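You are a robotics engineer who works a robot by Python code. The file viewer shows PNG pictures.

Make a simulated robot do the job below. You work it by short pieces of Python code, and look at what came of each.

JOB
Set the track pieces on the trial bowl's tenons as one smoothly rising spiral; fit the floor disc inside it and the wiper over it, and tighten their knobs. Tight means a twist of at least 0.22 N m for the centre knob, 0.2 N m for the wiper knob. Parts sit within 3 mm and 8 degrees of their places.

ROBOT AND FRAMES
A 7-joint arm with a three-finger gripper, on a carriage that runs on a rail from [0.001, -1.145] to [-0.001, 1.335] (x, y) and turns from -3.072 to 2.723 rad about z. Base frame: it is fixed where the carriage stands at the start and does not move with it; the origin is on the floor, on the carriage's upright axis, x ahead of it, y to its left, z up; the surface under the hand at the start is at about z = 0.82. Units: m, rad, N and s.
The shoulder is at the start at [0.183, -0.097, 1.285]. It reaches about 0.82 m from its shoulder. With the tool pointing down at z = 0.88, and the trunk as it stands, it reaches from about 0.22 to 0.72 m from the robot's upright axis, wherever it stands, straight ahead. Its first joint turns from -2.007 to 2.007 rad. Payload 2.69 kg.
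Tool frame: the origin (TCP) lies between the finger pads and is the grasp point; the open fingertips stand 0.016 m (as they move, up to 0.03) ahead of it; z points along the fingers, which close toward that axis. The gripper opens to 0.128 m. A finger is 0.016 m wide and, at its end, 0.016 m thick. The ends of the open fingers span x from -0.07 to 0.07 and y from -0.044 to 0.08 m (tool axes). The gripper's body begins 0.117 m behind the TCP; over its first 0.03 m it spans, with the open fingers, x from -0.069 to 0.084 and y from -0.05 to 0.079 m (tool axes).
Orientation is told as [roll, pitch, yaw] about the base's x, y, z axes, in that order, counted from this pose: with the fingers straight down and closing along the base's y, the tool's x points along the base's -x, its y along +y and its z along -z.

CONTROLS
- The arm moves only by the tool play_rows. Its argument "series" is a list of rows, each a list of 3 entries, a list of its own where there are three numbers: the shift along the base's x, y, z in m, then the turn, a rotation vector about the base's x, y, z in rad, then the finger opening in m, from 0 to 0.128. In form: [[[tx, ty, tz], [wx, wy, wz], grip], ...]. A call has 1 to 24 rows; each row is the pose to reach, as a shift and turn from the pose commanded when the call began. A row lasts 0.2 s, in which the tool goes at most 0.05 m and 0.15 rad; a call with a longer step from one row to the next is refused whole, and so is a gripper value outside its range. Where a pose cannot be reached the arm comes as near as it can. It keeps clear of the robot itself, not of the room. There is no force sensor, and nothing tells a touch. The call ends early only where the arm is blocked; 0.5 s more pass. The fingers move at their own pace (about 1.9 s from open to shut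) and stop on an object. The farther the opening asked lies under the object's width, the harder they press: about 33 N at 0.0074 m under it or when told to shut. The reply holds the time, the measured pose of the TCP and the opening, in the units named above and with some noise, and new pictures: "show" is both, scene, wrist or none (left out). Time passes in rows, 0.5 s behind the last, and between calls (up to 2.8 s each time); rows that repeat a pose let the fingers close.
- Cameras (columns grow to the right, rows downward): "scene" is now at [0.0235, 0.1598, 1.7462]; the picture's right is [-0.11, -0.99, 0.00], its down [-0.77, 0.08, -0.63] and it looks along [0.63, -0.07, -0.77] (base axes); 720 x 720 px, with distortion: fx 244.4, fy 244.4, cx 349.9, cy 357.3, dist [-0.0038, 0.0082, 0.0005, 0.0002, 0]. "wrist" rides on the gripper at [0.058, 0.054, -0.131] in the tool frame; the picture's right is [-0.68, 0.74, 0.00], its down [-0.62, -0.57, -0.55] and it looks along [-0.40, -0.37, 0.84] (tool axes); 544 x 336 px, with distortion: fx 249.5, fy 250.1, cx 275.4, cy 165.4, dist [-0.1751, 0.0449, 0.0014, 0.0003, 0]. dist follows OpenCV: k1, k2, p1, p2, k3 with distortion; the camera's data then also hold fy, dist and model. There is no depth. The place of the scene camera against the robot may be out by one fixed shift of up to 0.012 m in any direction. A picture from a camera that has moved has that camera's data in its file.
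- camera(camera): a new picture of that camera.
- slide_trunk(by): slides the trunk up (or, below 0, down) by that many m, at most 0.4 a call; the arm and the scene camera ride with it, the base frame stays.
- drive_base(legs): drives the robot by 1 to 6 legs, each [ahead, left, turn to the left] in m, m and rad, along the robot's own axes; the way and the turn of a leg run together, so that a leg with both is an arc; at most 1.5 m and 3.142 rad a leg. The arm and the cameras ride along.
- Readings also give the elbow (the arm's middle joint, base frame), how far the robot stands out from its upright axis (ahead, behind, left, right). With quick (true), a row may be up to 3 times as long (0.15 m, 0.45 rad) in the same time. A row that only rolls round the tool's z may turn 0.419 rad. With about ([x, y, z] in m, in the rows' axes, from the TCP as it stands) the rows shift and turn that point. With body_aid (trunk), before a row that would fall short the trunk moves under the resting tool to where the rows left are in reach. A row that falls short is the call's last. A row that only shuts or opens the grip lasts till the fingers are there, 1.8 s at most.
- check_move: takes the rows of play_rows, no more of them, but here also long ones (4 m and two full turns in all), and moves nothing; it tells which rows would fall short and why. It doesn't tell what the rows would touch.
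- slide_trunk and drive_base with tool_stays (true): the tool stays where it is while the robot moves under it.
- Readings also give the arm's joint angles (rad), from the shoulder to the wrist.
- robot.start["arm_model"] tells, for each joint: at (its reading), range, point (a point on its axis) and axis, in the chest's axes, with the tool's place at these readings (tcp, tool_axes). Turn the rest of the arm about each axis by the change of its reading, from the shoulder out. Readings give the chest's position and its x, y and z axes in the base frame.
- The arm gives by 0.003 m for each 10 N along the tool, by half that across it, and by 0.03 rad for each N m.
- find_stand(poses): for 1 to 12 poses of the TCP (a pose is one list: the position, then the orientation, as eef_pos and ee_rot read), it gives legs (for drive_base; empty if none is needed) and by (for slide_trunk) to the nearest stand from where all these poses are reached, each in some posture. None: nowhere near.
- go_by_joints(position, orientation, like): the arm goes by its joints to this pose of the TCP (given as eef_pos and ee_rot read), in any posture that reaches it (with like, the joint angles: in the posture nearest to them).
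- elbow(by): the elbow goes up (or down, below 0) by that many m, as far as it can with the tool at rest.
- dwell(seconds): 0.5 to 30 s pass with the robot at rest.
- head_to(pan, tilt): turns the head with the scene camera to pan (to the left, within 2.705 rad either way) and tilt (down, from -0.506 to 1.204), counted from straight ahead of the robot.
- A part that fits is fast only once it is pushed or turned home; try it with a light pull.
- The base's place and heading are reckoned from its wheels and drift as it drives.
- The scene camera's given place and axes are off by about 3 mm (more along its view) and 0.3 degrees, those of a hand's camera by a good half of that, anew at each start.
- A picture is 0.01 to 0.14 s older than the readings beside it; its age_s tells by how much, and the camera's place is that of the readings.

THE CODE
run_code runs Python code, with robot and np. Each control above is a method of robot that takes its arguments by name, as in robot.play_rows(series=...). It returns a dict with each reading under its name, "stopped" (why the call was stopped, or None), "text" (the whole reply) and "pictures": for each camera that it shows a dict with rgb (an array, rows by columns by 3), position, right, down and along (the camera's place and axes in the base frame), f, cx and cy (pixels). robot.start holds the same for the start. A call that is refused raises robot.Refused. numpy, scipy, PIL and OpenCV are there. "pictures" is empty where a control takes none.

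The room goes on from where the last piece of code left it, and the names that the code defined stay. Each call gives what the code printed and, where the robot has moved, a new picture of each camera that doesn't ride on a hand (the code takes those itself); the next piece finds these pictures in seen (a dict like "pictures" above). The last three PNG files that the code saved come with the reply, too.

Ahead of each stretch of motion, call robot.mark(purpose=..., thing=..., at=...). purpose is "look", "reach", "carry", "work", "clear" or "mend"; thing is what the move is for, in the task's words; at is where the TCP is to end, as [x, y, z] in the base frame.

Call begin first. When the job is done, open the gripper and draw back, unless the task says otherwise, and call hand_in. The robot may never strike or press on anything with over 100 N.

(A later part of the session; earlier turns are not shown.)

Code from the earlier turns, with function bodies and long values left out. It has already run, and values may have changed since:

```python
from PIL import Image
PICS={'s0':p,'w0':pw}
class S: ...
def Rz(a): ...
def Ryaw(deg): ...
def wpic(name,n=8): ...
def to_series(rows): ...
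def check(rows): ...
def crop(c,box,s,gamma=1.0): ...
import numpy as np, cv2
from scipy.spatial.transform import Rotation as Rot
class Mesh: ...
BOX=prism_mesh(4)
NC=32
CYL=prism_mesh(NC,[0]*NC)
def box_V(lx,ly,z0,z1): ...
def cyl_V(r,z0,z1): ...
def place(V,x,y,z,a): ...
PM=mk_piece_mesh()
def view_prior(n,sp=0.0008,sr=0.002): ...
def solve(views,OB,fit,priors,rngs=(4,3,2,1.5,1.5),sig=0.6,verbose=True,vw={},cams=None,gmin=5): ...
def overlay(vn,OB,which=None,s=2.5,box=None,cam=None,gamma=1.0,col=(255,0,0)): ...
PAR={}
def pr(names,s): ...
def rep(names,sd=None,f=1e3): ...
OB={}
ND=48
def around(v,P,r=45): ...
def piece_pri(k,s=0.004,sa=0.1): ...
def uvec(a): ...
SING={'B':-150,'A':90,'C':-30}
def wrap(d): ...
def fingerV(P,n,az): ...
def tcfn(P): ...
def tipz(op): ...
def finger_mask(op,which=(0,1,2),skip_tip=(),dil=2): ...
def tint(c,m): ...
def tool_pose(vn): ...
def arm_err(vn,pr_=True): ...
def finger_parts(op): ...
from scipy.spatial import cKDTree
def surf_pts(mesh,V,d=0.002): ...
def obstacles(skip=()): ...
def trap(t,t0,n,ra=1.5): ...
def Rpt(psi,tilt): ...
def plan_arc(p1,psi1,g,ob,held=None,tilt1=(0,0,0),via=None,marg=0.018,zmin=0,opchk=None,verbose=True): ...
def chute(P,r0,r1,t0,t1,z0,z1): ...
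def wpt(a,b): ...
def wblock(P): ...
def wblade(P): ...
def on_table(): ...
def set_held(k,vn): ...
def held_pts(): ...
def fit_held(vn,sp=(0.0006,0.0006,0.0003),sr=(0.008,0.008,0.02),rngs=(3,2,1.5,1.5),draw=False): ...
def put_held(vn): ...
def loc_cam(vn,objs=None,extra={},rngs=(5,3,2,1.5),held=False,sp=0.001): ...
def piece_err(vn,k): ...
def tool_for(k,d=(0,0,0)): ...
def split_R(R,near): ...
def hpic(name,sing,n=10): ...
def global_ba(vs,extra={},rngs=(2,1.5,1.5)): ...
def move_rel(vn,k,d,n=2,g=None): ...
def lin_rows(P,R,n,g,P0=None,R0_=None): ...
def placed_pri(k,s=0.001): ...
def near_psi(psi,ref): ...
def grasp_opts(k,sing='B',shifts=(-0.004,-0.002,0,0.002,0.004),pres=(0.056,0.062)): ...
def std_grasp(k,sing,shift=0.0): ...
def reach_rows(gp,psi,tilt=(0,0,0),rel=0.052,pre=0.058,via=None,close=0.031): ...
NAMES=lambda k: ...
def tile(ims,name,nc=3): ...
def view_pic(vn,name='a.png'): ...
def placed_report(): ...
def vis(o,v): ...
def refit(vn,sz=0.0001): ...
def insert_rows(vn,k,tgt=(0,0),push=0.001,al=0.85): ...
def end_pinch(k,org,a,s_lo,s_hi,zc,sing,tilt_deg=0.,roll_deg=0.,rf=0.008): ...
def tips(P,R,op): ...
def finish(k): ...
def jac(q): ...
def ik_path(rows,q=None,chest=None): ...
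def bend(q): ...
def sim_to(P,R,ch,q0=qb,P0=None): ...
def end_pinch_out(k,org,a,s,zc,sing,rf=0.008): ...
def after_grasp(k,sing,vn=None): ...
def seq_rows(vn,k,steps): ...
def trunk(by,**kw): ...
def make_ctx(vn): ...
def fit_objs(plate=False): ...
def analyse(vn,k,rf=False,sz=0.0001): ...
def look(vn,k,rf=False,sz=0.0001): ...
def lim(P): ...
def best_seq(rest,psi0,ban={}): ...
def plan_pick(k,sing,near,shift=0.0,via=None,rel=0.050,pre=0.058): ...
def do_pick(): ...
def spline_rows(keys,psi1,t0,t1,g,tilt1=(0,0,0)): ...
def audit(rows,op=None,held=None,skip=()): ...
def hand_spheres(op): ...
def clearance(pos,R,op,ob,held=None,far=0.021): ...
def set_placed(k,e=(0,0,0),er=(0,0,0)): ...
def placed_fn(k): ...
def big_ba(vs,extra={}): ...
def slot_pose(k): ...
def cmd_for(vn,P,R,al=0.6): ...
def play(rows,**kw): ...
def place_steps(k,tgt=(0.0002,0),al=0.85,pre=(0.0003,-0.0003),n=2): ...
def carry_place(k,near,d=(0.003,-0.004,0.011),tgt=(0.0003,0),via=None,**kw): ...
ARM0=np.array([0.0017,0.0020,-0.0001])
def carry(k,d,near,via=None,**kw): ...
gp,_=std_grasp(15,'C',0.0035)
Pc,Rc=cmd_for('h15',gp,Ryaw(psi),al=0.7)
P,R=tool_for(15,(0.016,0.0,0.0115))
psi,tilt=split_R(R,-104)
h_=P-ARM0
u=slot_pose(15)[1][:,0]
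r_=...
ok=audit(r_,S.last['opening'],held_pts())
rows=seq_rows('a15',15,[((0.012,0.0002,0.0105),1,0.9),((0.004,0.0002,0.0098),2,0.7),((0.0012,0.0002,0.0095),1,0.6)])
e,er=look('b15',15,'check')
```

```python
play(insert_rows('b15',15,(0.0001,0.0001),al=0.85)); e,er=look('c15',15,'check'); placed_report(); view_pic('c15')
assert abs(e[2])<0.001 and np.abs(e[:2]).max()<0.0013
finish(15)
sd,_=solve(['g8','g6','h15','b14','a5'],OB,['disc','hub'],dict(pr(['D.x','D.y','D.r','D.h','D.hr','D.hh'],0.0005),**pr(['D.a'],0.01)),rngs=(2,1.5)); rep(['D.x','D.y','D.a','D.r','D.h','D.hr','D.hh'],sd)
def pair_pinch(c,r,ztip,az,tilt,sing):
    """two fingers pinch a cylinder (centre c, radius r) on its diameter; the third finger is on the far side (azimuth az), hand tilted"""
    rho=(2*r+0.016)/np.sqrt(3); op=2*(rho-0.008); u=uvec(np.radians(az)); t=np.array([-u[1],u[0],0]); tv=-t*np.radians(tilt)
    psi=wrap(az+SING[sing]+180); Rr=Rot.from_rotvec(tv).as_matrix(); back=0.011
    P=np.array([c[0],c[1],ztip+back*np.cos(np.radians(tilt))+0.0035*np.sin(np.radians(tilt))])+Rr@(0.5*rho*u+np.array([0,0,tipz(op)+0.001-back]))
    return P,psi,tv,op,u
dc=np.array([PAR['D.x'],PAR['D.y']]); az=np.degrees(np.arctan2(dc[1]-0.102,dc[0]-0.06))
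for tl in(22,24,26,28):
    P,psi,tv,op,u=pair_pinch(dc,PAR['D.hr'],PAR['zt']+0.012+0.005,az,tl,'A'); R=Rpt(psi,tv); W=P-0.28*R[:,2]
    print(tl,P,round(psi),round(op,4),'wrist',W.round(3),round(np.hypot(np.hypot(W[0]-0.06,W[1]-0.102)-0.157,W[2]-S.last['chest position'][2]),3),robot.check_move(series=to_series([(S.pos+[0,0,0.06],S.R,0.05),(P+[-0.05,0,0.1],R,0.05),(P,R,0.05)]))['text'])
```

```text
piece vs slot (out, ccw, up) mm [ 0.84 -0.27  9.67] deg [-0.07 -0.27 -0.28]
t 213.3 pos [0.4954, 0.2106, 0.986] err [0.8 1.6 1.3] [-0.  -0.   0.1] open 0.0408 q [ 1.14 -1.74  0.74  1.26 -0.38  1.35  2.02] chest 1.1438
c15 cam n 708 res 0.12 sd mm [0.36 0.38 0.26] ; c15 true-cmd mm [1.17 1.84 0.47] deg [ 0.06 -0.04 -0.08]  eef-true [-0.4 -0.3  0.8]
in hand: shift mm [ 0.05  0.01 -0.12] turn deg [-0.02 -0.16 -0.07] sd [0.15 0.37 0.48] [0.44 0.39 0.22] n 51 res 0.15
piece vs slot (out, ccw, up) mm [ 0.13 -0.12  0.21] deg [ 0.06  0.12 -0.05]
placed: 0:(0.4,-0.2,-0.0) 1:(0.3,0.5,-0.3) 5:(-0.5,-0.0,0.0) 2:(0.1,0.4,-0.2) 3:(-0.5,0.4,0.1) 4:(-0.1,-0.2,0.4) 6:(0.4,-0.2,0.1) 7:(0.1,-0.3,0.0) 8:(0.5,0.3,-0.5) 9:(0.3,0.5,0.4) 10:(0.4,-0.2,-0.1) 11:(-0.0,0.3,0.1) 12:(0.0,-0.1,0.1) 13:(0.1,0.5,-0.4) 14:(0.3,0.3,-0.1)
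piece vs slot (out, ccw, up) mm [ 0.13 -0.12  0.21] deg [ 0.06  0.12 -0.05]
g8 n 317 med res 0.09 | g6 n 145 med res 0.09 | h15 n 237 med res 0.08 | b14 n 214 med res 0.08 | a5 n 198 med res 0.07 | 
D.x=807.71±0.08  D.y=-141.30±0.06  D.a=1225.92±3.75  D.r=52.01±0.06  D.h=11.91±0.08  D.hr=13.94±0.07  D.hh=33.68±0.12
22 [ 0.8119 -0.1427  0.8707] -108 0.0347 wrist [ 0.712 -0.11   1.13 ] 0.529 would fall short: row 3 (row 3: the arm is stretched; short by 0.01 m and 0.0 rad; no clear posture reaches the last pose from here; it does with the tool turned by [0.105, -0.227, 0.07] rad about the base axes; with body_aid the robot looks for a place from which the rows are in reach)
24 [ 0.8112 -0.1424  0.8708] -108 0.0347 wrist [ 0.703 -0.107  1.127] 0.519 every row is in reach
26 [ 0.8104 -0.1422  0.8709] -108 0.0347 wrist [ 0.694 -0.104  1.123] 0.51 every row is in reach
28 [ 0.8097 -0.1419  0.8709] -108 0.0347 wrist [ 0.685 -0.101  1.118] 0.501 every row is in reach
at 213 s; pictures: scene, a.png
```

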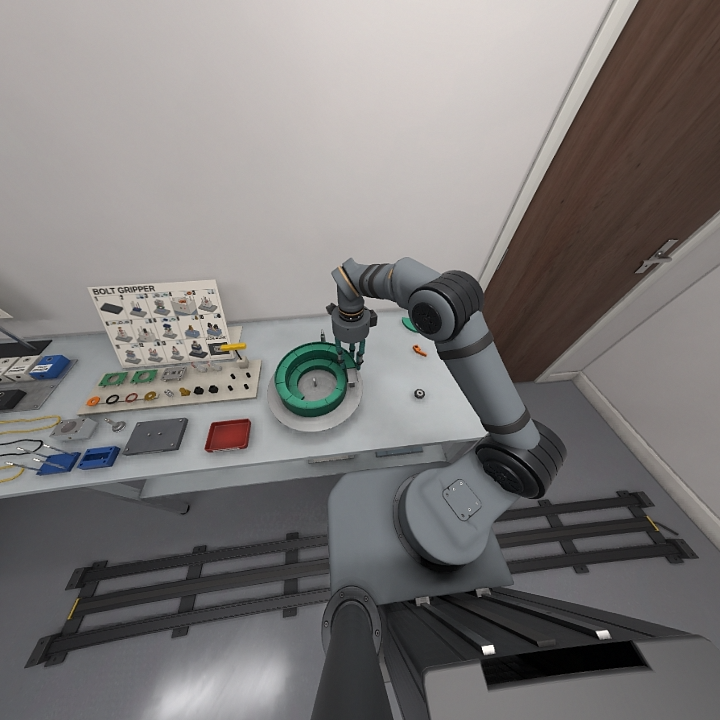

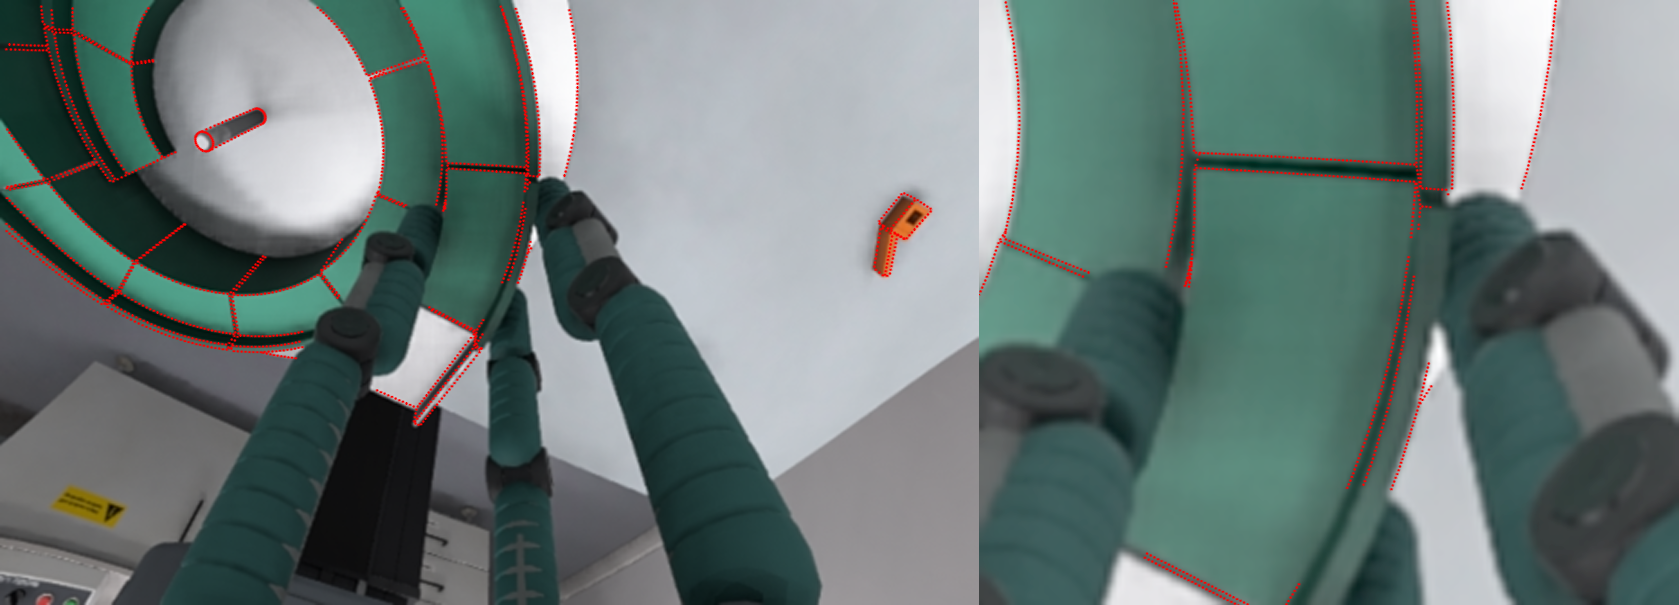

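```python
OB['wall']=dict(mesh=BOX,fn=lambda P: place(box_V(0.002,0.5,0.82,1.12),0.89,0.0,0,0),views=None,since=10**6)
P,psi,tv,op,u=pair_pinch(dc,PAR['D.hr'],PAR['zt']+0.012+0.0055,az,26,'A'); psi=near_psi(psi,-108); PD=P; RD=Rpt(psi,tv)
rows=reach_rows(P,psi,tv,rel=0.049,pre=0.049,close=None); ok=audit(rows); print(np.array([list(r[0])+[r[2]] for r in rows]).round(3).T)
print((tips(P,RD,0.049)[:,2]-PAR['zt'])*1e3,(tips(P,RD,op)[:,2]-PAR['zt'])*1e3)
```

```text
plan: rows 19 zc 1.045 t1 2 lead 2 start clr 1.9 hand-k15 end clr 3.5 hand-disc
2-k15 2-k15 3-k15 19-k15 21 21 21 21 21 21 21 21 21 21 21 21 21 16-hub 6-hub 3-disc | step 0.049 0.037 | 20 every row is in reach
[[ 0.495  0.495  0.495  0.498  0.514  0.539  0.564  0.589  0.614  0.639  0.664  0.689  0.714  0.739  0.764  0.789  0.806  0.809  0.809  0.809]
 [ 0.209  0.209  0.209  0.206  0.187  0.159  0.131  0.103  0.075  0.046  0.018 -0.01  -0.038 -0.066 -0.094 -0.122 -0.141 -0.144 -0.144 -0.144]
 [ 0.985  0.997  1.028  1.044  1.045  1.045  1.045  1.045  1.045  1.045  1.045  1.045  1.041  1.023  0.993  0.962  0.931  0.901  0.879  0.871]
 [ 0.049  0.049  0.049  0.049  0.049  0.049  0.049  0.049  0.049  0.049  0.049  0.049  0.049  0.049  0.049  0.049  0.049  0.049  0.049  0.049]]
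[38.3383 16.9677 16.9677] [35.6897 19.0343 19.0343]
at 213 s; pictures: scene
```

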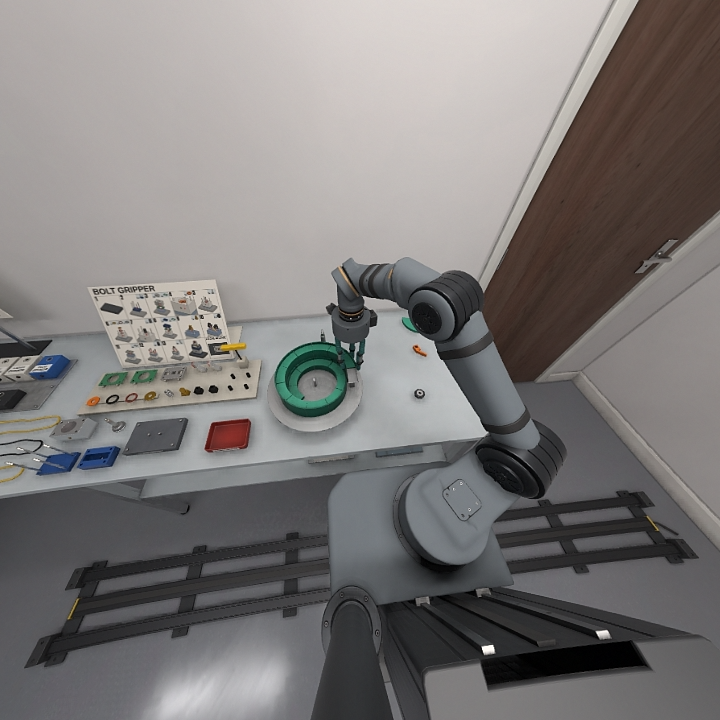

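```python
rows=reach_rows(P+[0,0,0.022],psi,tv,rel=0.049,pre=0.049,close=None); assert audit(rows)
robot.mark(purpose='reach',thing='floor disc',at=[float(x) for x in P])
play(rows); S.psi=psi; hpic('hd','A'); loc_cam('hd',objs=['disc','hub']); view_pic('hd','b.png')
Pc,Rc=cmd_for('hd',PD,RD,al=0.7); assert np.linalg.norm(Pc[:2]-S.pos[:2])<0.005
gq=round(op-0.009,4)
play([(Pc+[0,0,0.014],Rc,0.049),(Pc+[0,0,0.004],Rc,0.049),(Pc,Rc,0.049),(Pc,Rc,gq)])
hpic('gd0','A'); loc_cam('gd0',objs=['disc','hub']); view_pic('gd0')
```

```text
plan: rows 18 zc 1.045 t1 2 lead 1 start clr 1.9 hand-k15 end clr 8.7 hand-hub
2-k15 2-k15 3-k15 18-k15 21 21 21 21 21 21 21 21 21 21 21 21 21 16-hub 10-hub | step 0.048 0.036 | 19 every row is in reach
t 217.8 pos [0.8118, -0.1426, 0.8935] err [3.1 1.6 0. ] [0.1 0.  0.1] open 0.0496 q [ 0.67 -0.46  1.37  0.44 -0.34  1.03  1.42] chest 1.1443
hd cam n 244 res 0.25 sd mm [0.36 0.37 0.22] ; hd true-cmd mm [ 3.91  1.51 -0.44] deg [-0.03  0.07 -0.03]  eef-true [-0.8  0.1  0.5]
t 223.8 pos [0.8087, -0.1431, 0.87] err [ 1.5  0.7 -1.7] [ 0.   0.1 -0.1] open 0.033 q [ 0.7  -0.5   1.41  0.44 -0.32  0.98  1.45] chest 1.1443
gd0 cam n 247 res 0.18 sd mm [0.31 0.34 0.18] ; gd0 true-cmd mm [ 2.4   1.84 -1.51] deg [0.09 0.13 0.02]  eef-true [-0.9 -1.1 -0.2]
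at 225 s; pictures: scene, b.png, a.png
```

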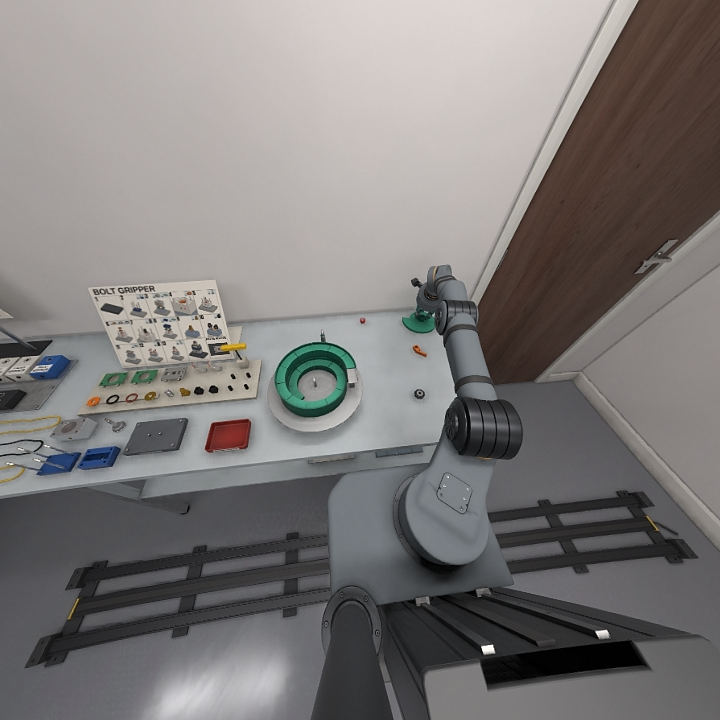

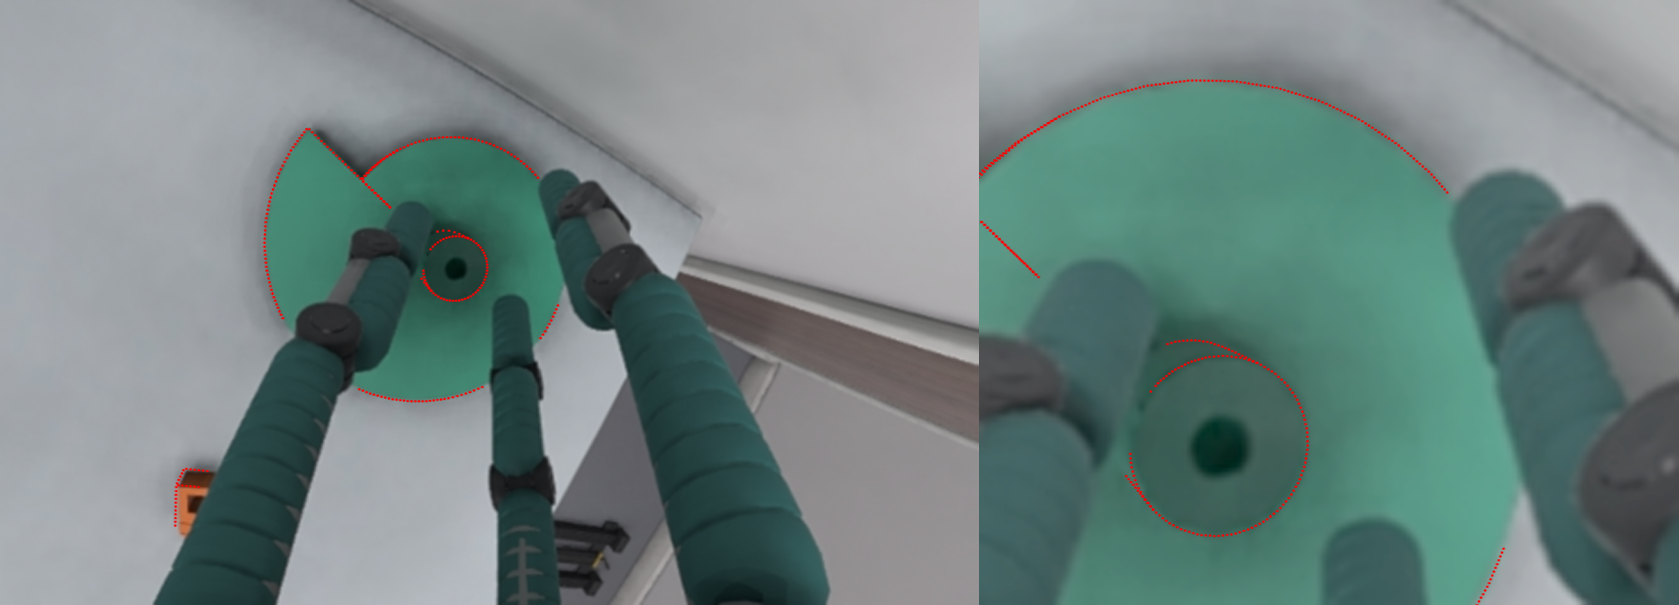

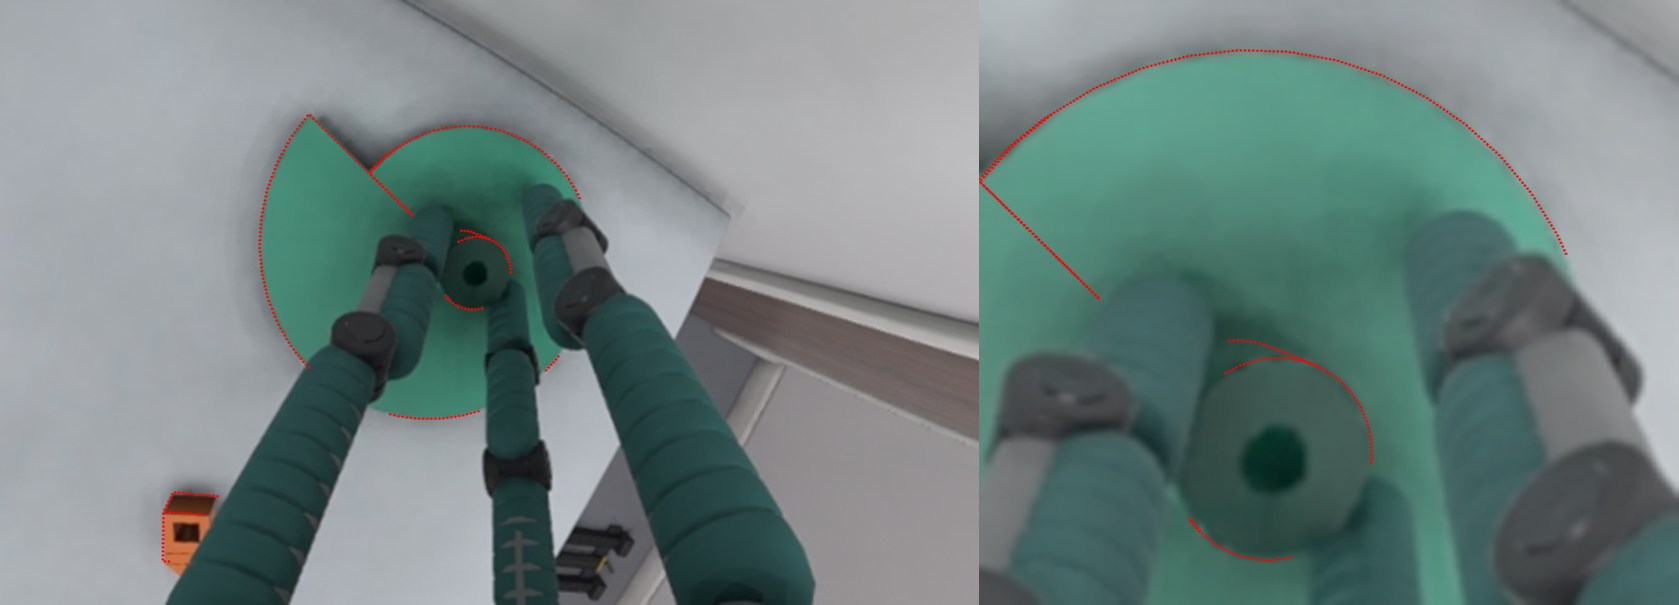

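```python
dv=np.array([0.712-PAR['D.x'],0.04-PAR['D.y'],0.0]); x=trap(np.arange(1,8),0,7,1.5)
rows=[(S.pos+dv*f+[0,0,0.0015],S.R,S.g) for f in x]; print(check(rows)['text'])
robot.mark(purpose='carry',thing='floor disc, nearer for an upright grip',at=[float(v) for v in PD+dv])
play(rows); PAR['D.x']+=dv[0]; PAR['D.y']+=dv[1]
hpic('gd1','A'); arm_err('gd1')
sd,st_=solve(['gd1'],OB,['disc','hub'],dict(pr(['D.x','D.y'],0.004),**pr(['D.a'],0.1)),rngs=(7,5,3,2,1.5)); rep(['D.x','D.y','D.a'],sd); view_pic('gd1')
```

```text
every row is in reach
t 228.6 pos [0.7124, 0.0363, 0.8718] err [ 0.9 -1.2 -1.4] [-0.1  0.   0.1] open 0.033 q [ 1.28 -1.53  1.25  0.8  -0.58  0.85  2.13] chest 1.1443
gd1 true-cmd mm [ 2.76  0.82 -1.42] deg [-0.1   0.01 -0.02]  eef-true [-1.8 -2.   0. ]
gd1 n 229 med res 0.34 | 
D.x=711.65±0.07  D.y=38.96±0.06  D.a=1216.19±1.92
at 229 s; pictures: scene, a.png
```

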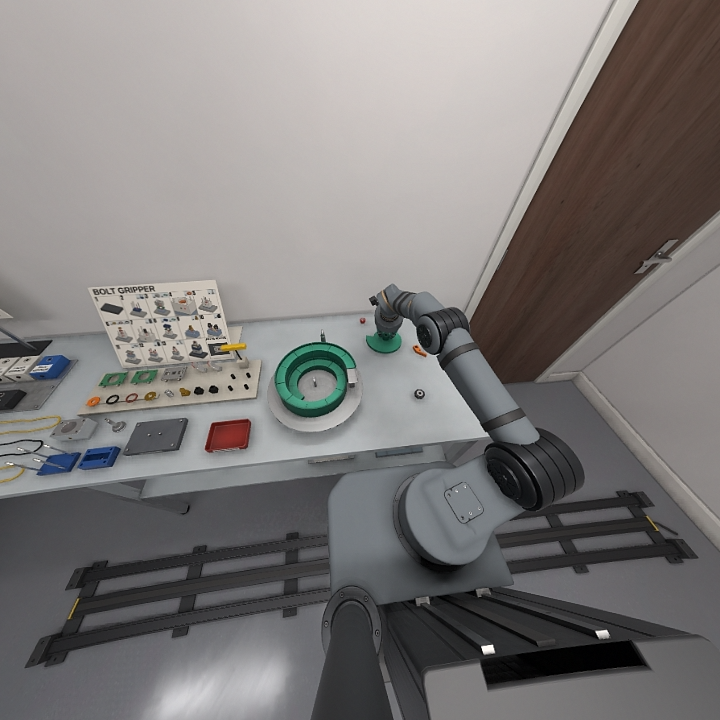

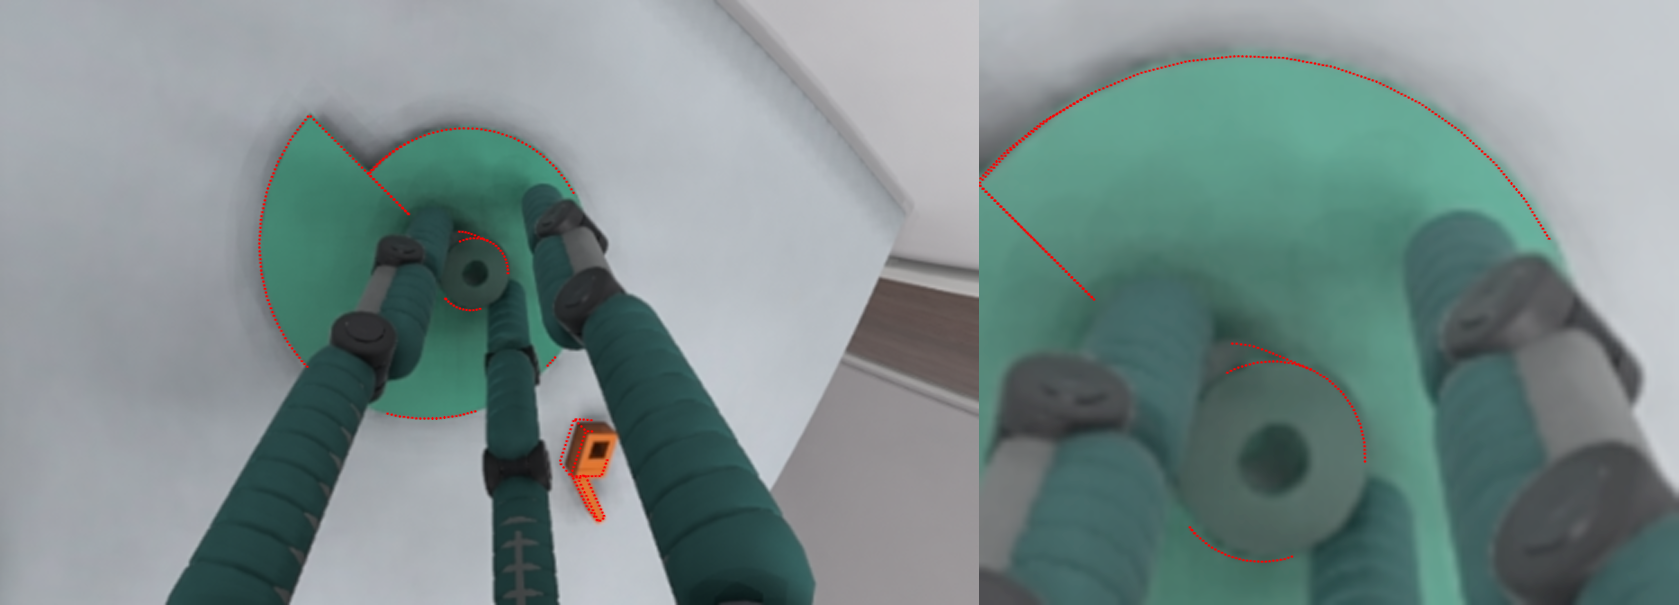

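```python
PAR['D.x'],PAR['D.y']=0.7122,0.0392
Pg=np.array([PAR['D.x'],PAR['D.y'],PAR['zt']+0.012+0.003+0.031])-ARM0-[0.0005,0,0]; Rg=Ryaw(S.psi)
p0=S.pos-[0,0,0.001]; rows=[(p0,S.R,S.g),(p0,S.R,0.048)]
rv=Rot.from_matrix(Rg@S.R.T).as_rotvec(); tip0=p0+S.R@[0,0,0.025]; tip1=Pg+Rg@[0,0,0.025]
for f in trap(np.arange(1,7),0,6,1.2):
    R=Rot.from_rotvec(rv*f).as_matrix()@S.R; rows.append((tip0+(tip1-tip0)*f+[0,0,0.003*np.sin(np.pi*f)]-R@[0,0,0.025],R,0.048))
rows+=[rows[-1],(Pg,Rg,0.018)]
ok=audit(rows[1:-1]); assert ok
robot.mark(purpose='reach',thing='floor disc',at=[float(v) for v in Pg])
play(rows); hpic('gd','A'); 
sd,_=solve(['g8','g6','h0','g0','g1','h15','a15','b14'],OB,['wblock','wblade'],dict(pr(['W.x','W.y','W.h','W.hw','W.f','W.bl','W.bt','W.by'],0.002),**pr(['W.a','W.ba'],0.1)),rngs=(4,3,2,1.5)); rep(['W.x','W.y','W.h','W.hw','W.f','W.bl','W.bt','W.by','W.a','W.ba'],sd)
loc_cam('gd',objs=['wblock','wblade','disc','hub'],extra=dict(pr(['D.x','D.y'],0.003),**pr(['D.a'],0.1)),rngs=(6,4,3,2,1.5)); rep(['D.x','D.y','D.a']); view_pic('gd')
```

```text
4-disc 4-disc 5-disc 6-disc 5-disc 3-disc 2-disc 2-disc | step 0.003 0.095 | 8 every row is in reach
t 234.8 pos [0.7101, 0.0367, 0.8649] err [ 0.1 -0.5 -0.6] [-0.   0.1 -0. ] open 0.0275 q [ 0.58 -0.62  1.33  0.55 -0.43  1.5   1.49] chest 1.1491
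g8 n 114 med res 0.18 | h0 n 121 med res 0.09 | g0 n 178 med res 0.12 | g1 n 128 med res 0.14 | h15 n 119 med res 0.11 | a15 n 88 med res 0.13 | b14 n 91 med res 0.09 | 
W.x=649.38±0.06  W.y=-75.11±0.04  W.h=13.83±0.05  W.hw=9.91±0.04  W.f=17.31±0.10  W.bl=39.37±0.25  W.bt=6.19±0.10  W.by=-5.26±0.14  W.a=3382.86±4.57  W.ba=654.57±6.39
gd cam n 254 res 0.2 sd mm [0.68 0.77 0.19] ; gd true-cmd mm [ 2.14  0.84 -1.01] deg [ 0.06  0.14 -0.01]  eef-true [-2.  -1.3  0.4]
D.x=711.52  D.y=38.03  D.a=1211.65
at 235 s; pictures: scene, a.png
```

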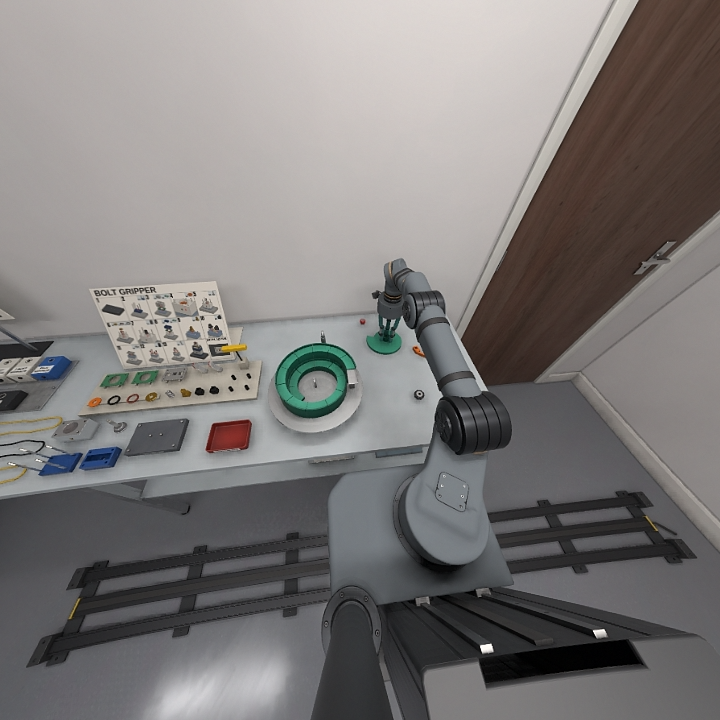

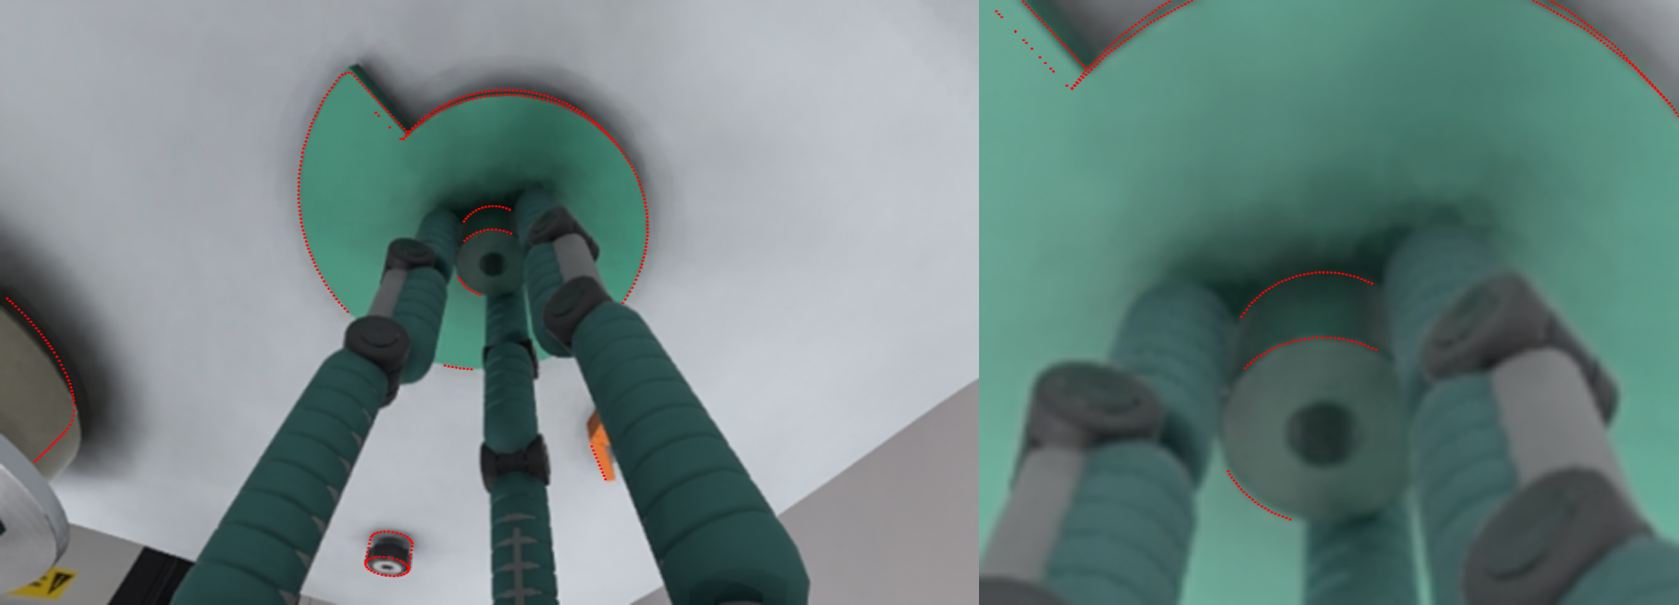

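```python
def poly_prism(n,groups=None):
    F=[((i,(i+1)%n,n+(i+1)%n,n+i),(i if groups is None else groups[i])) for i in range(n)]
    F.append(((0,)+tuple(range(n-1,0,-1)),1000)); F.append((tuple(range(n,2*n)),1001)); return Mesh(F)
def polyV(xy,z0,z1): xy=np.array(xy,float); return np.r_[np.c_[xy,np.full(len(xy),z0)],np.c_[xy,np.full(len(xy),z1)]]
DM=poly_prism(ND+1,[1]+[0]*ND); PAR.update({'D.p':0.031,'D.st':0.0,'D.br':0.0046})
def discV(P):
    ph=np.linspace(0,2*np.pi-P['D.st'],ND+1); r=P['D.r']+P['D.p']*ph/2/np.pi; xy=np.c_[r*np.cos(-ph),r*np.sin(-ph)]
    return polyV(np.r_[xy[:1],xy[:0:-1]],0,P['D.h'])
def dplace(V,P): return place(V,P['D.x'],P['D.y'],P['zt'],P['D.a'])
OB['disc']=dict(mesh=DM,fn=lambda P: dplace(discV(P),P))
OB['bore']=dict(mesh=CYL,fn=lambda P: dplace(cyl_V(P['D.br'],P['D.hh']-0.0005,P['D.hh']+0.00002),P),efilter=lambda sm,V: (sm['a']>=NC)&(sm['b']>=NC))
def get_samples_flat(): pass
PICS['gd']['mask']=finger_mask(0.0275,skip_tip=(1,),dil=1)
sd,st_=solve(['gd'],OB,['disc','hub','bore','wblock','wblade'],dict(view_prior('gd'),**pr(['D.x','D.y','D.br'],0.002),**pr(['D.r','D.p','D.hh'],0.0004),**pr(['D.a','D.st'],0.03)),rngs=(3,2,1.5,1.5),gmin=2)
rep(['D.x','D.y','D.a','D.r','D.p','D.hh','D.br','D.st'],sd); print(st_); arm_err('gd')
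def hold(parts,org,a,vn,piv):
    P,Rt=tool_pose(vn); S.Hp=Rt.T@(np.array(org)-P); S.HR=Rt.T@Rz(a); S.Hp0,S.HR0=S.Hp.copy(),S.HR.copy(); S.parts=parts; S.piv=np.array(piv,float)
    S.pts=np.concatenate([surf_pts(m,V,0.004) for n,m,V,ef in parts])
Image.fromarray(overlay('gd',OB,s=5,box=(150,20,380,220),gamma=0.7)).save('a.png')
hold([('held',DM,discV(PAR),None),('hhub',CYL,cyl_V(PAR['D.hr'],PAR['D.h'],PAR['D.hh']),None),('hbore',CYL,cyl_V(PAR['D.br'],PAR['D.hh']-0.0005,PAR['D.hh']+0.00002),OB['bore']['efilter'])],(PAR['D.x'],PAR['D.y'],PAR['zt']),PAR['D.a'],'gd',(0,0,0.025))
print(S.Hp)
```

```text
gd n 324 med res 0.17 | 
D.x=711.46±0.56  D.y=37.89±0.60  D.a=1229.05±4.22  D.r=51.83±0.21  D.p=31.20±0.18  D.hh=33.66±0.23  D.br=5.03±0.10  D.st=-23.92±4.89
{('gd', 'disc'): (235, 0.15869315738379725, 162.12661842787253, 228.60000000000002), ('gd', 'hub'): (42, 0.2775046932792867, 19.819749642802957, 50.2), ('gd', 'bore'): (31, 0.1304312388204421, 21.36311210426586, 27.500000000000004), ('gd', 'wblock'): (3, 0.14348442497415667, 1.4442655025555136, 2.0), ('gd', 'wblade'): (13, 0.07515129142719984, 10.204204306340632, 11.0)}
gd true-cmd mm [ 2.07  0.71 -0.98] deg [ 0.08  0.17 -0.01]  eef-true [-2.  -1.2  0.3]
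[-0.0002 -0.0004  0.0451]
at 235 s; pictures: a.png
```

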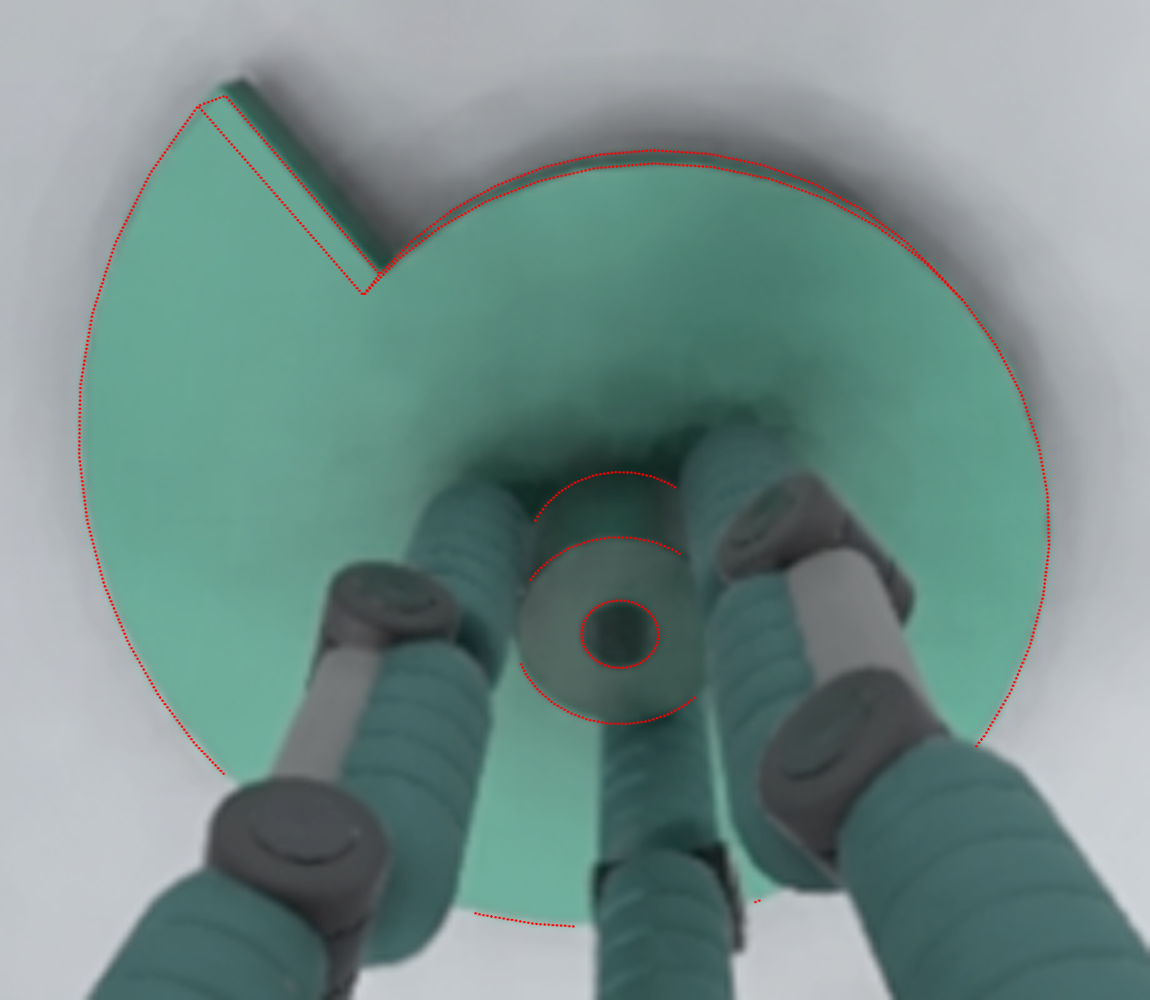

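```python
PAR.update({'D.st':0.0,'D.a':1.178,'D.r':0.052,'D.p':0.031})
sd,st_=solve(['gd'],OB,['disc','hub','bore','wblock','wblade'],dict(view_prior('gd'),**pr(['D.x','D.y','D.br'],0.002),**pr(['D.r','D.p','D.hh'],0.0004),**pr(['D.a'],0.03),**pr(['D.st'],0.01)),rngs=(2,2,1.5,1.5),gmin=2)
rep(['D.x','D.y','D.a','D.r','D.p','D.hh','D.br','D.st'],sd); print(st_[('gd','disc')]); arm_err('gd')
Image.fromarray(overlay('gd',OB,s=4,box=(150,20,380,220),gamma=0.7)).save('a.png')
hold([('held',DM,discV(PAR),None),('hhub',CYL,cyl_V(PAR['D.hr'],PAR['D.h'],PAR['D.hh']),None),('hbore',CYL,cyl_V(PAR['D.br'],PAR['D.hh']-0.0005,PAR['D.hh']+0.00002),OB['bore']['efilter'])],(PAR['D.x'],PAR['D.y'],PAR['zt']),PAR['D.a'],'gd',(0,0,0.025))
print(S.Hp)
sv=['a2','b2','a3','b3','a4','b4','a6','b6','a7','a10','a11','a12','a13','a14','a15']
PAR.update({'U.x':0.,'U.y':0.}); OB['stud']['fn']=lambda P: place(cyl_V(P['U.r'],0,P['U.h']),P['B.x']+P['U.x'],P['B.y']+P['U.y'],P['B.z'],0)
sd,_=solve(sv,OB,['stud'],pr(['U.x','U.y','U.r','U.h'],0.002),rngs=(2,1.5,1.5)); rep(['U.x','U.y','U.r','U.h'],sd)
su=np.array([PAR['B.x'],PAR['B.y'],PAR['B.z']+0.03])
tile([crop(PICS[v],around(v,su,30),8) for v in('b2','a4','a13')]+[overlay(v,OB,['stud'],s=8,box=around(v,su,30)) for v in('b2','a4','a13')],'b.png')
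```

```text
gd n 338 med res 0.18 | 
D.x=711.55±0.54  D.y=37.95±0.58  D.a=1160.95±3.86  D.r=52.03±0.20  D.p=31.20±0.18  D.hh=33.63±0.23  D.br=5.03±0.10  D.st=-0.85±4.23
(251, 0.1742789154120358, 168.15687775850841, 222.10000000000002)
gd true-cmd mm [ 2.   0.7 -1.3] deg [ 0.09  0.18 -0.  ]  eef-true [-1.9 -1.2  0.7]
[-0.0001 -0.0003  0.0448]
a2 n 78 med res 0.11 | b2 n 77 med res 0.13 | a3 n 70 med res 0.13 | b3 n 74 med res 0.13 | a4 n 76 med res 0.15 | b4 n 75 med res 0.13 | a6 n 77 med res 0.1 | b6 n 75 med res 0.2 | a7 n 74 med res 0.1 | a10 n 76 med res 0.1 | a11 n 75 med res 0.17 | a12 n 71 med res 0.14 | a13 n 63 med res 0.13 | a14 n 71 med res 0.22 | a15 n 74 med res 0.13 | 
U.x=-0.12±0.02  U.y=-0.01±0.02  U.r=3.99±0.01  U.h=47.92±0.07
at 235 s; pictures: a.png, b.png
```

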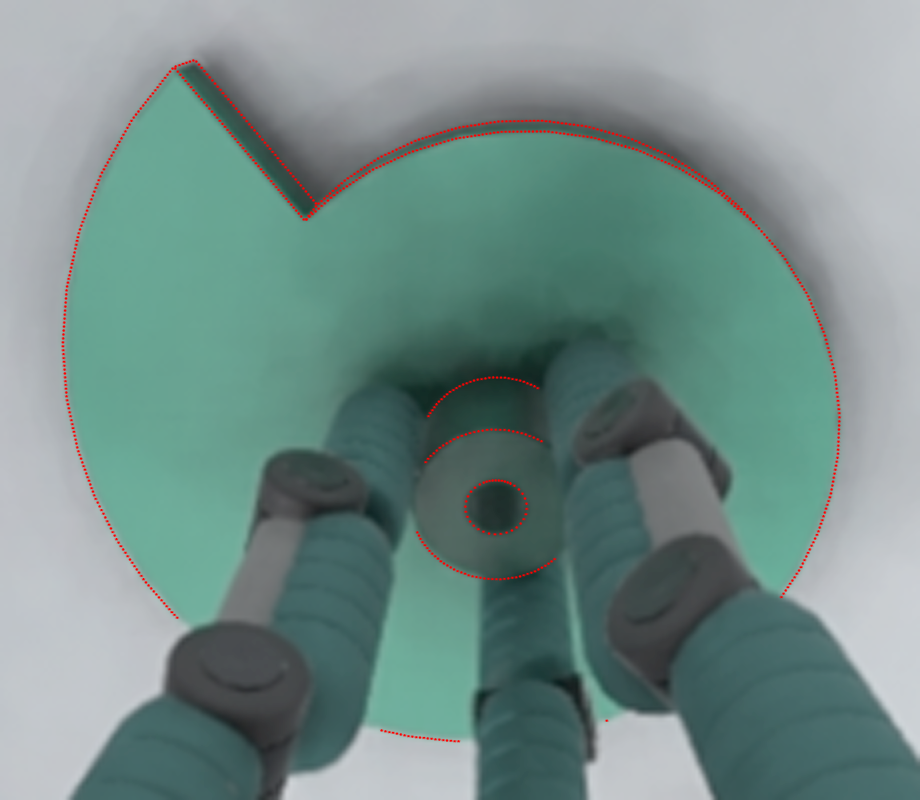

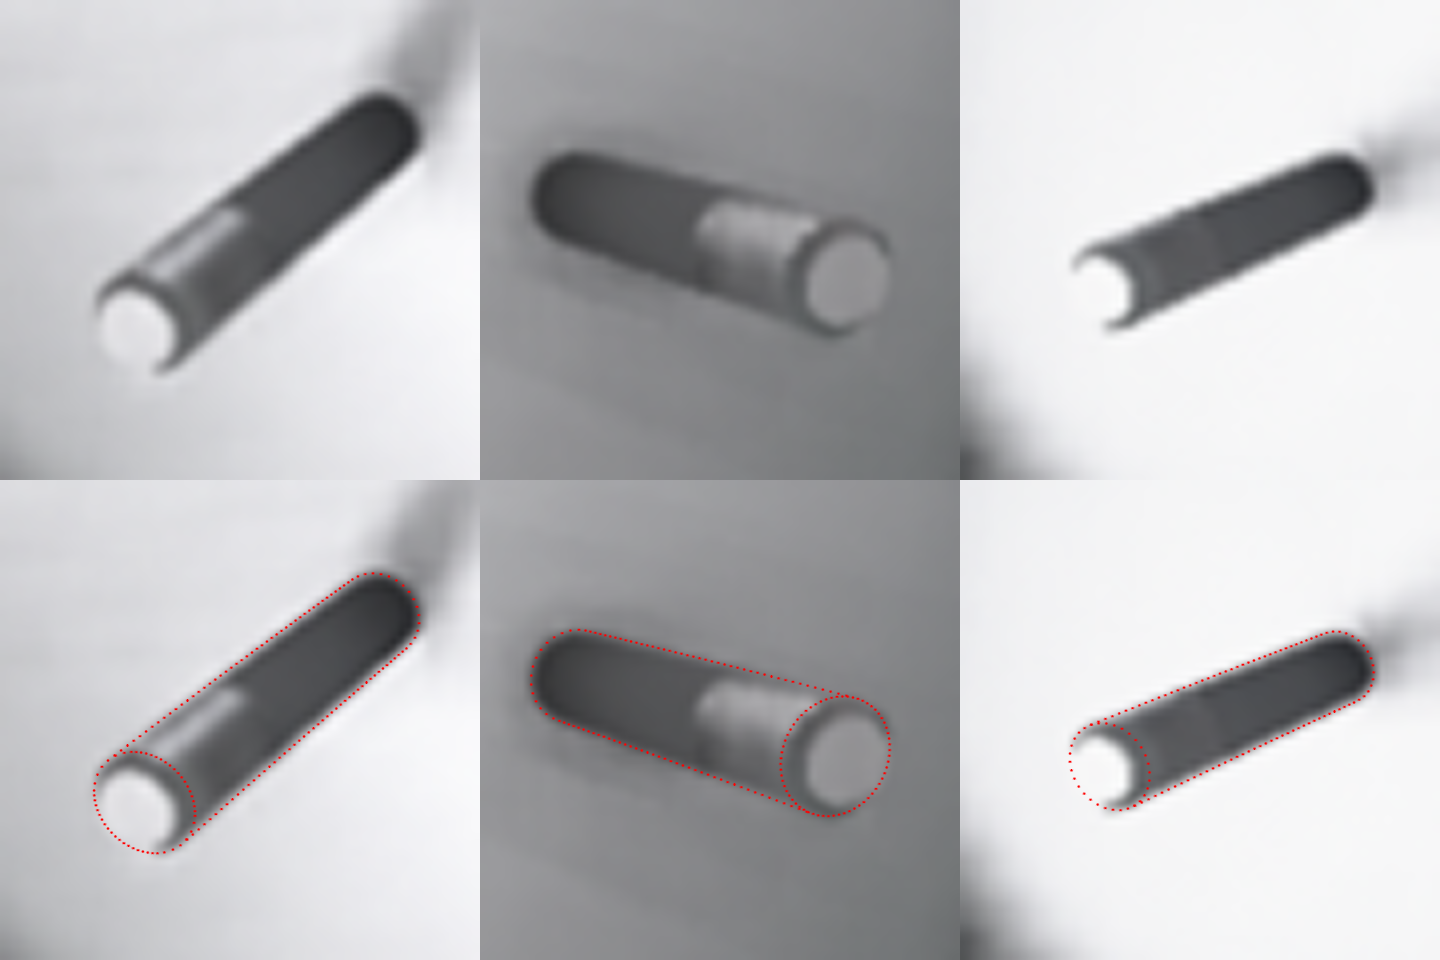

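```python
def fit_parts(vn,sp=(0.0005,0.0005,0.0003),sr=(0.01,0.01,0.02),rngs=(2.5,2,1.5,1.5),keep=True,from0=True):
    for i in range(6): PAR[f'H.{i}']=0.
    Hp,HR=(S.Hp0.copy(),S.HR0.copy()) if from0 else (S.Hp.copy(),S.HR.copy()); piv=S.piv
    def pose(P):
        t=np.array([P[f'H.{i}'] for i in range(6)]); dR=Rot.from_rotvec(t[3:]).as_matrix(); return Hp+HR@(t[:3]+piv-dR@piv),HR@dR
    def mk(V):
        def fn(P): p_,R_=pose(P); return V@R_.T+p_
        return fn
    HO={n:dict(mesh=m,fn=mk(V),efilter=ef) for n,m,V,ef in S.parts}; pri={f'H.{i}':(0,(list(sp)+list(sr))[i]) for i in range(6)}
    sd,st_=solve([vn],HO,list(HO),pri,rngs=rngs,cams={vn:tcfn},verbose=False,gmin=2,sig=0.45); s=list(st_.values()); n=sum(x[0] for x in s)
    if keep: S.Hp,S.HR=pose(PAR)
    print('in hand: shift mm',np.round([PAR[f'H.{i}']*1e3 for i in range(3)],2),'turn deg',np.round(np.degrees([PAR[f'H.{i}'] for i in range(3,6)]),2),'sd',np.round([sd[f'H.{i}']*1e3 for i in range(3)],2),np.round(np.degrees([sd[f'H.{i}'] for i in range(3,6)]),2),'n',n,'res',round(sum(x[0]*x[1] for x in s)/max(n,1),2))
def put_held(vn):
    P,Rt=tool_pose(vn)
    for n,m,V,ef in S.parts:
        W=(V@S.HR.T+S.Hp)@Rt.T+P; OB[n]=dict(mesh=m,fn=lambda P_,W=W: W,views=[vn],efilter=ef)
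def drop_parts():
    for n,m,V,ef in S.parts: OB.pop(n,None)
def slot_pose(k): return S.target
FIX=['post','neck','pstud','stud']
def fit_objs(plate=False): return [f'k{k}' for k in range(16)]+[o for o in(('plate',) if plate else ())+('disc','hub','bore','wblock','wblade','post','neck','pstud','stud') if o in OB]
def look2(vn,mode='fit',skipB=True,**kw):
    c=wpic(vn,10); c['mask']=finger_mask(c['open'],skip_tip=(1,) if skipB else (),dil=1)
    put_held(vn); solve([vn],OB,fit_objs(True),view_prior(vn,0.001),rngs=(5,3),verbose=False); put_held(vn); make_ctx(vn)
    loc_cam(vn,objs=fit_objs(True),held=True,rngs=(2,1.5,1.5)); make_ctx(vn)
    if mode=='fit': fit_parts(vn,**kw)
    elif mode=='check': fit_parts(vn,sp=(0.0005,0.0005,0.001),keep=False,from0=False,**kw)
    put_held(vn); S.vn=vn; return piece_err(vn,0)
for o in('disc','hub','bore'): OB.pop(o)
# best centre for the disc among the placed pieces
BC=np.array([PAR['B.x'],PAR['B.y'],PAR['B.z']+PAR['pdz']]); aD=PAR['S.a0']+np.radians(1.5)
tr=cKDTree(np.concatenate([surf_pts(PM,OB[f'k{k}']['fn'](PAR),0.0006) for k in range(9)])); edge=surf_pts(DM,discV(PAR),0.001); edge=edge[(np.hypot(edge[:,0],edge[:,1])>0.05)&(np.abs(edge[:,2]-0.006)<0.001)]
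best=max((tr.query(place(edge,BC[0]+dx,BC[1]+dy,BC[2],aD),distance_upper_bound=0.004)[0].min(),dx,dy) for dx in np.arange(-6,7)*1e-4 for dy in np.arange(-6,7)*1e-4); print(np.array(best)*1e3)
S.target=(BC+[best[1]*0.6,best[2]*0.6,0],Rz(aD))
P,R=tool_for(0,(0,0,0.063)); psi,tilt=split_R(R,-35); print(P,psi)
rows=plan_arc(P-ARM0,psi,S.g,obstacles(),held_pts(),tilt,via=(0.55,0.15),opchk=0.0275); ok=audit(rows,0.0275,held_pts()); print(np.array([list(r[0]) for r in rows]).round(3).T)
```

```text
[ 0.8171 -0.2     0.5   ]
[0.4659 0.3321 1.0054] -33.082462863553445
plan: rows 17 zc 1.051 t1 1 lead 2 start clr 21.0 hand- end clr 14.6 held-k8
21 21 21 21 21 21 21 20 20-k15 20-k15 20-k15 20-k15 21 21 21 21 14-k8 | step 0.048 0.115 | 17 every row is in reach
[[0.71  0.705 0.683 0.652 0.623 0.595 0.569 0.546 0.525 0.507 0.492 0.479 0.469 0.465 0.464 0.464 0.464]
 [0.037 0.039 0.049 0.065 0.084 0.105 0.129 0.155 0.183 0.213 0.244 0.277 0.309 0.328 0.33  0.33  0.33 ]
 [0.876 0.906 0.938 0.971 1.003 1.034 1.05  1.051 1.051 1.051 1.051 1.051 1.051 1.047 1.031 1.012 1.006]]
at 235 s; pictures: scene
```

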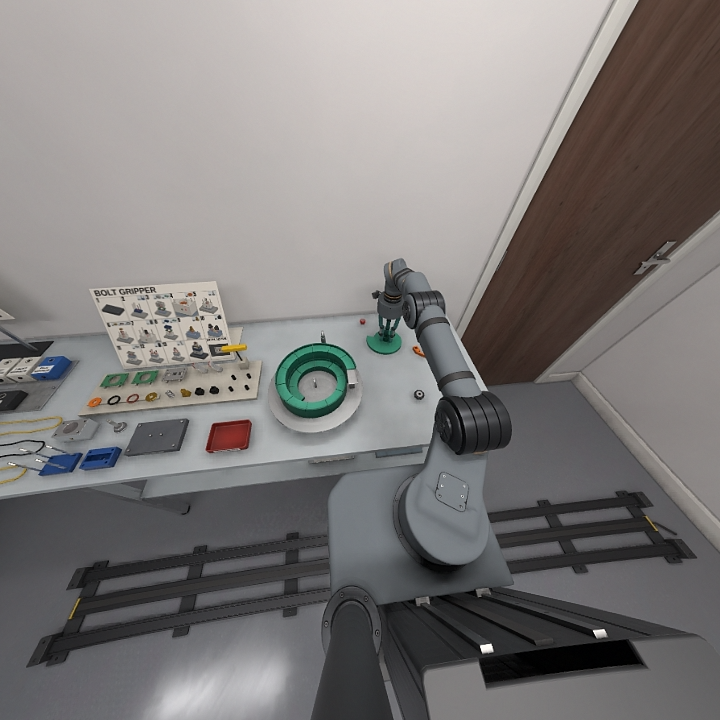

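```python
assert ok
robot.mark(purpose='carry',thing='floor disc',at=[float(v) for v in tool_for(0)[0]])
play(rows); S.psi=psi; look2('ad'); Image.fromarray(overlay('ad',OB,s=3)).save('a.png')
```

```text
t 238.7 pos [0.4628, 0.3308, 1.0056] err [-1.4  0.7  0.1] [ 0.  -0.   0.1] open 0.0275 q [ 0.78 -1.63  0.73  1.21 -0.41  1.43  1.02] chest 1.1437
ad cam n 1263 res 0.14 sd mm [0.22 0.2  0.09] ; ad true-cmd mm [ 1.15  1.43 -1.29] deg [ 0.05 -0.08  0.01]  eef-true [-2.6 -0.8  1.4]
in hand: shift mm [-0.08  0.13 -0.72] turn deg [-0.05  0.16 -0.62] sd [0.07 0.06 0.12] [0.13 0.18 0.06] n 284 res 0.25
piece vs slot (out, ccw, up) mm [-0.1   0.83 61.09] deg [-0.14  0.19 -0.61]
at 239 s; pictures: scene, a.png
```

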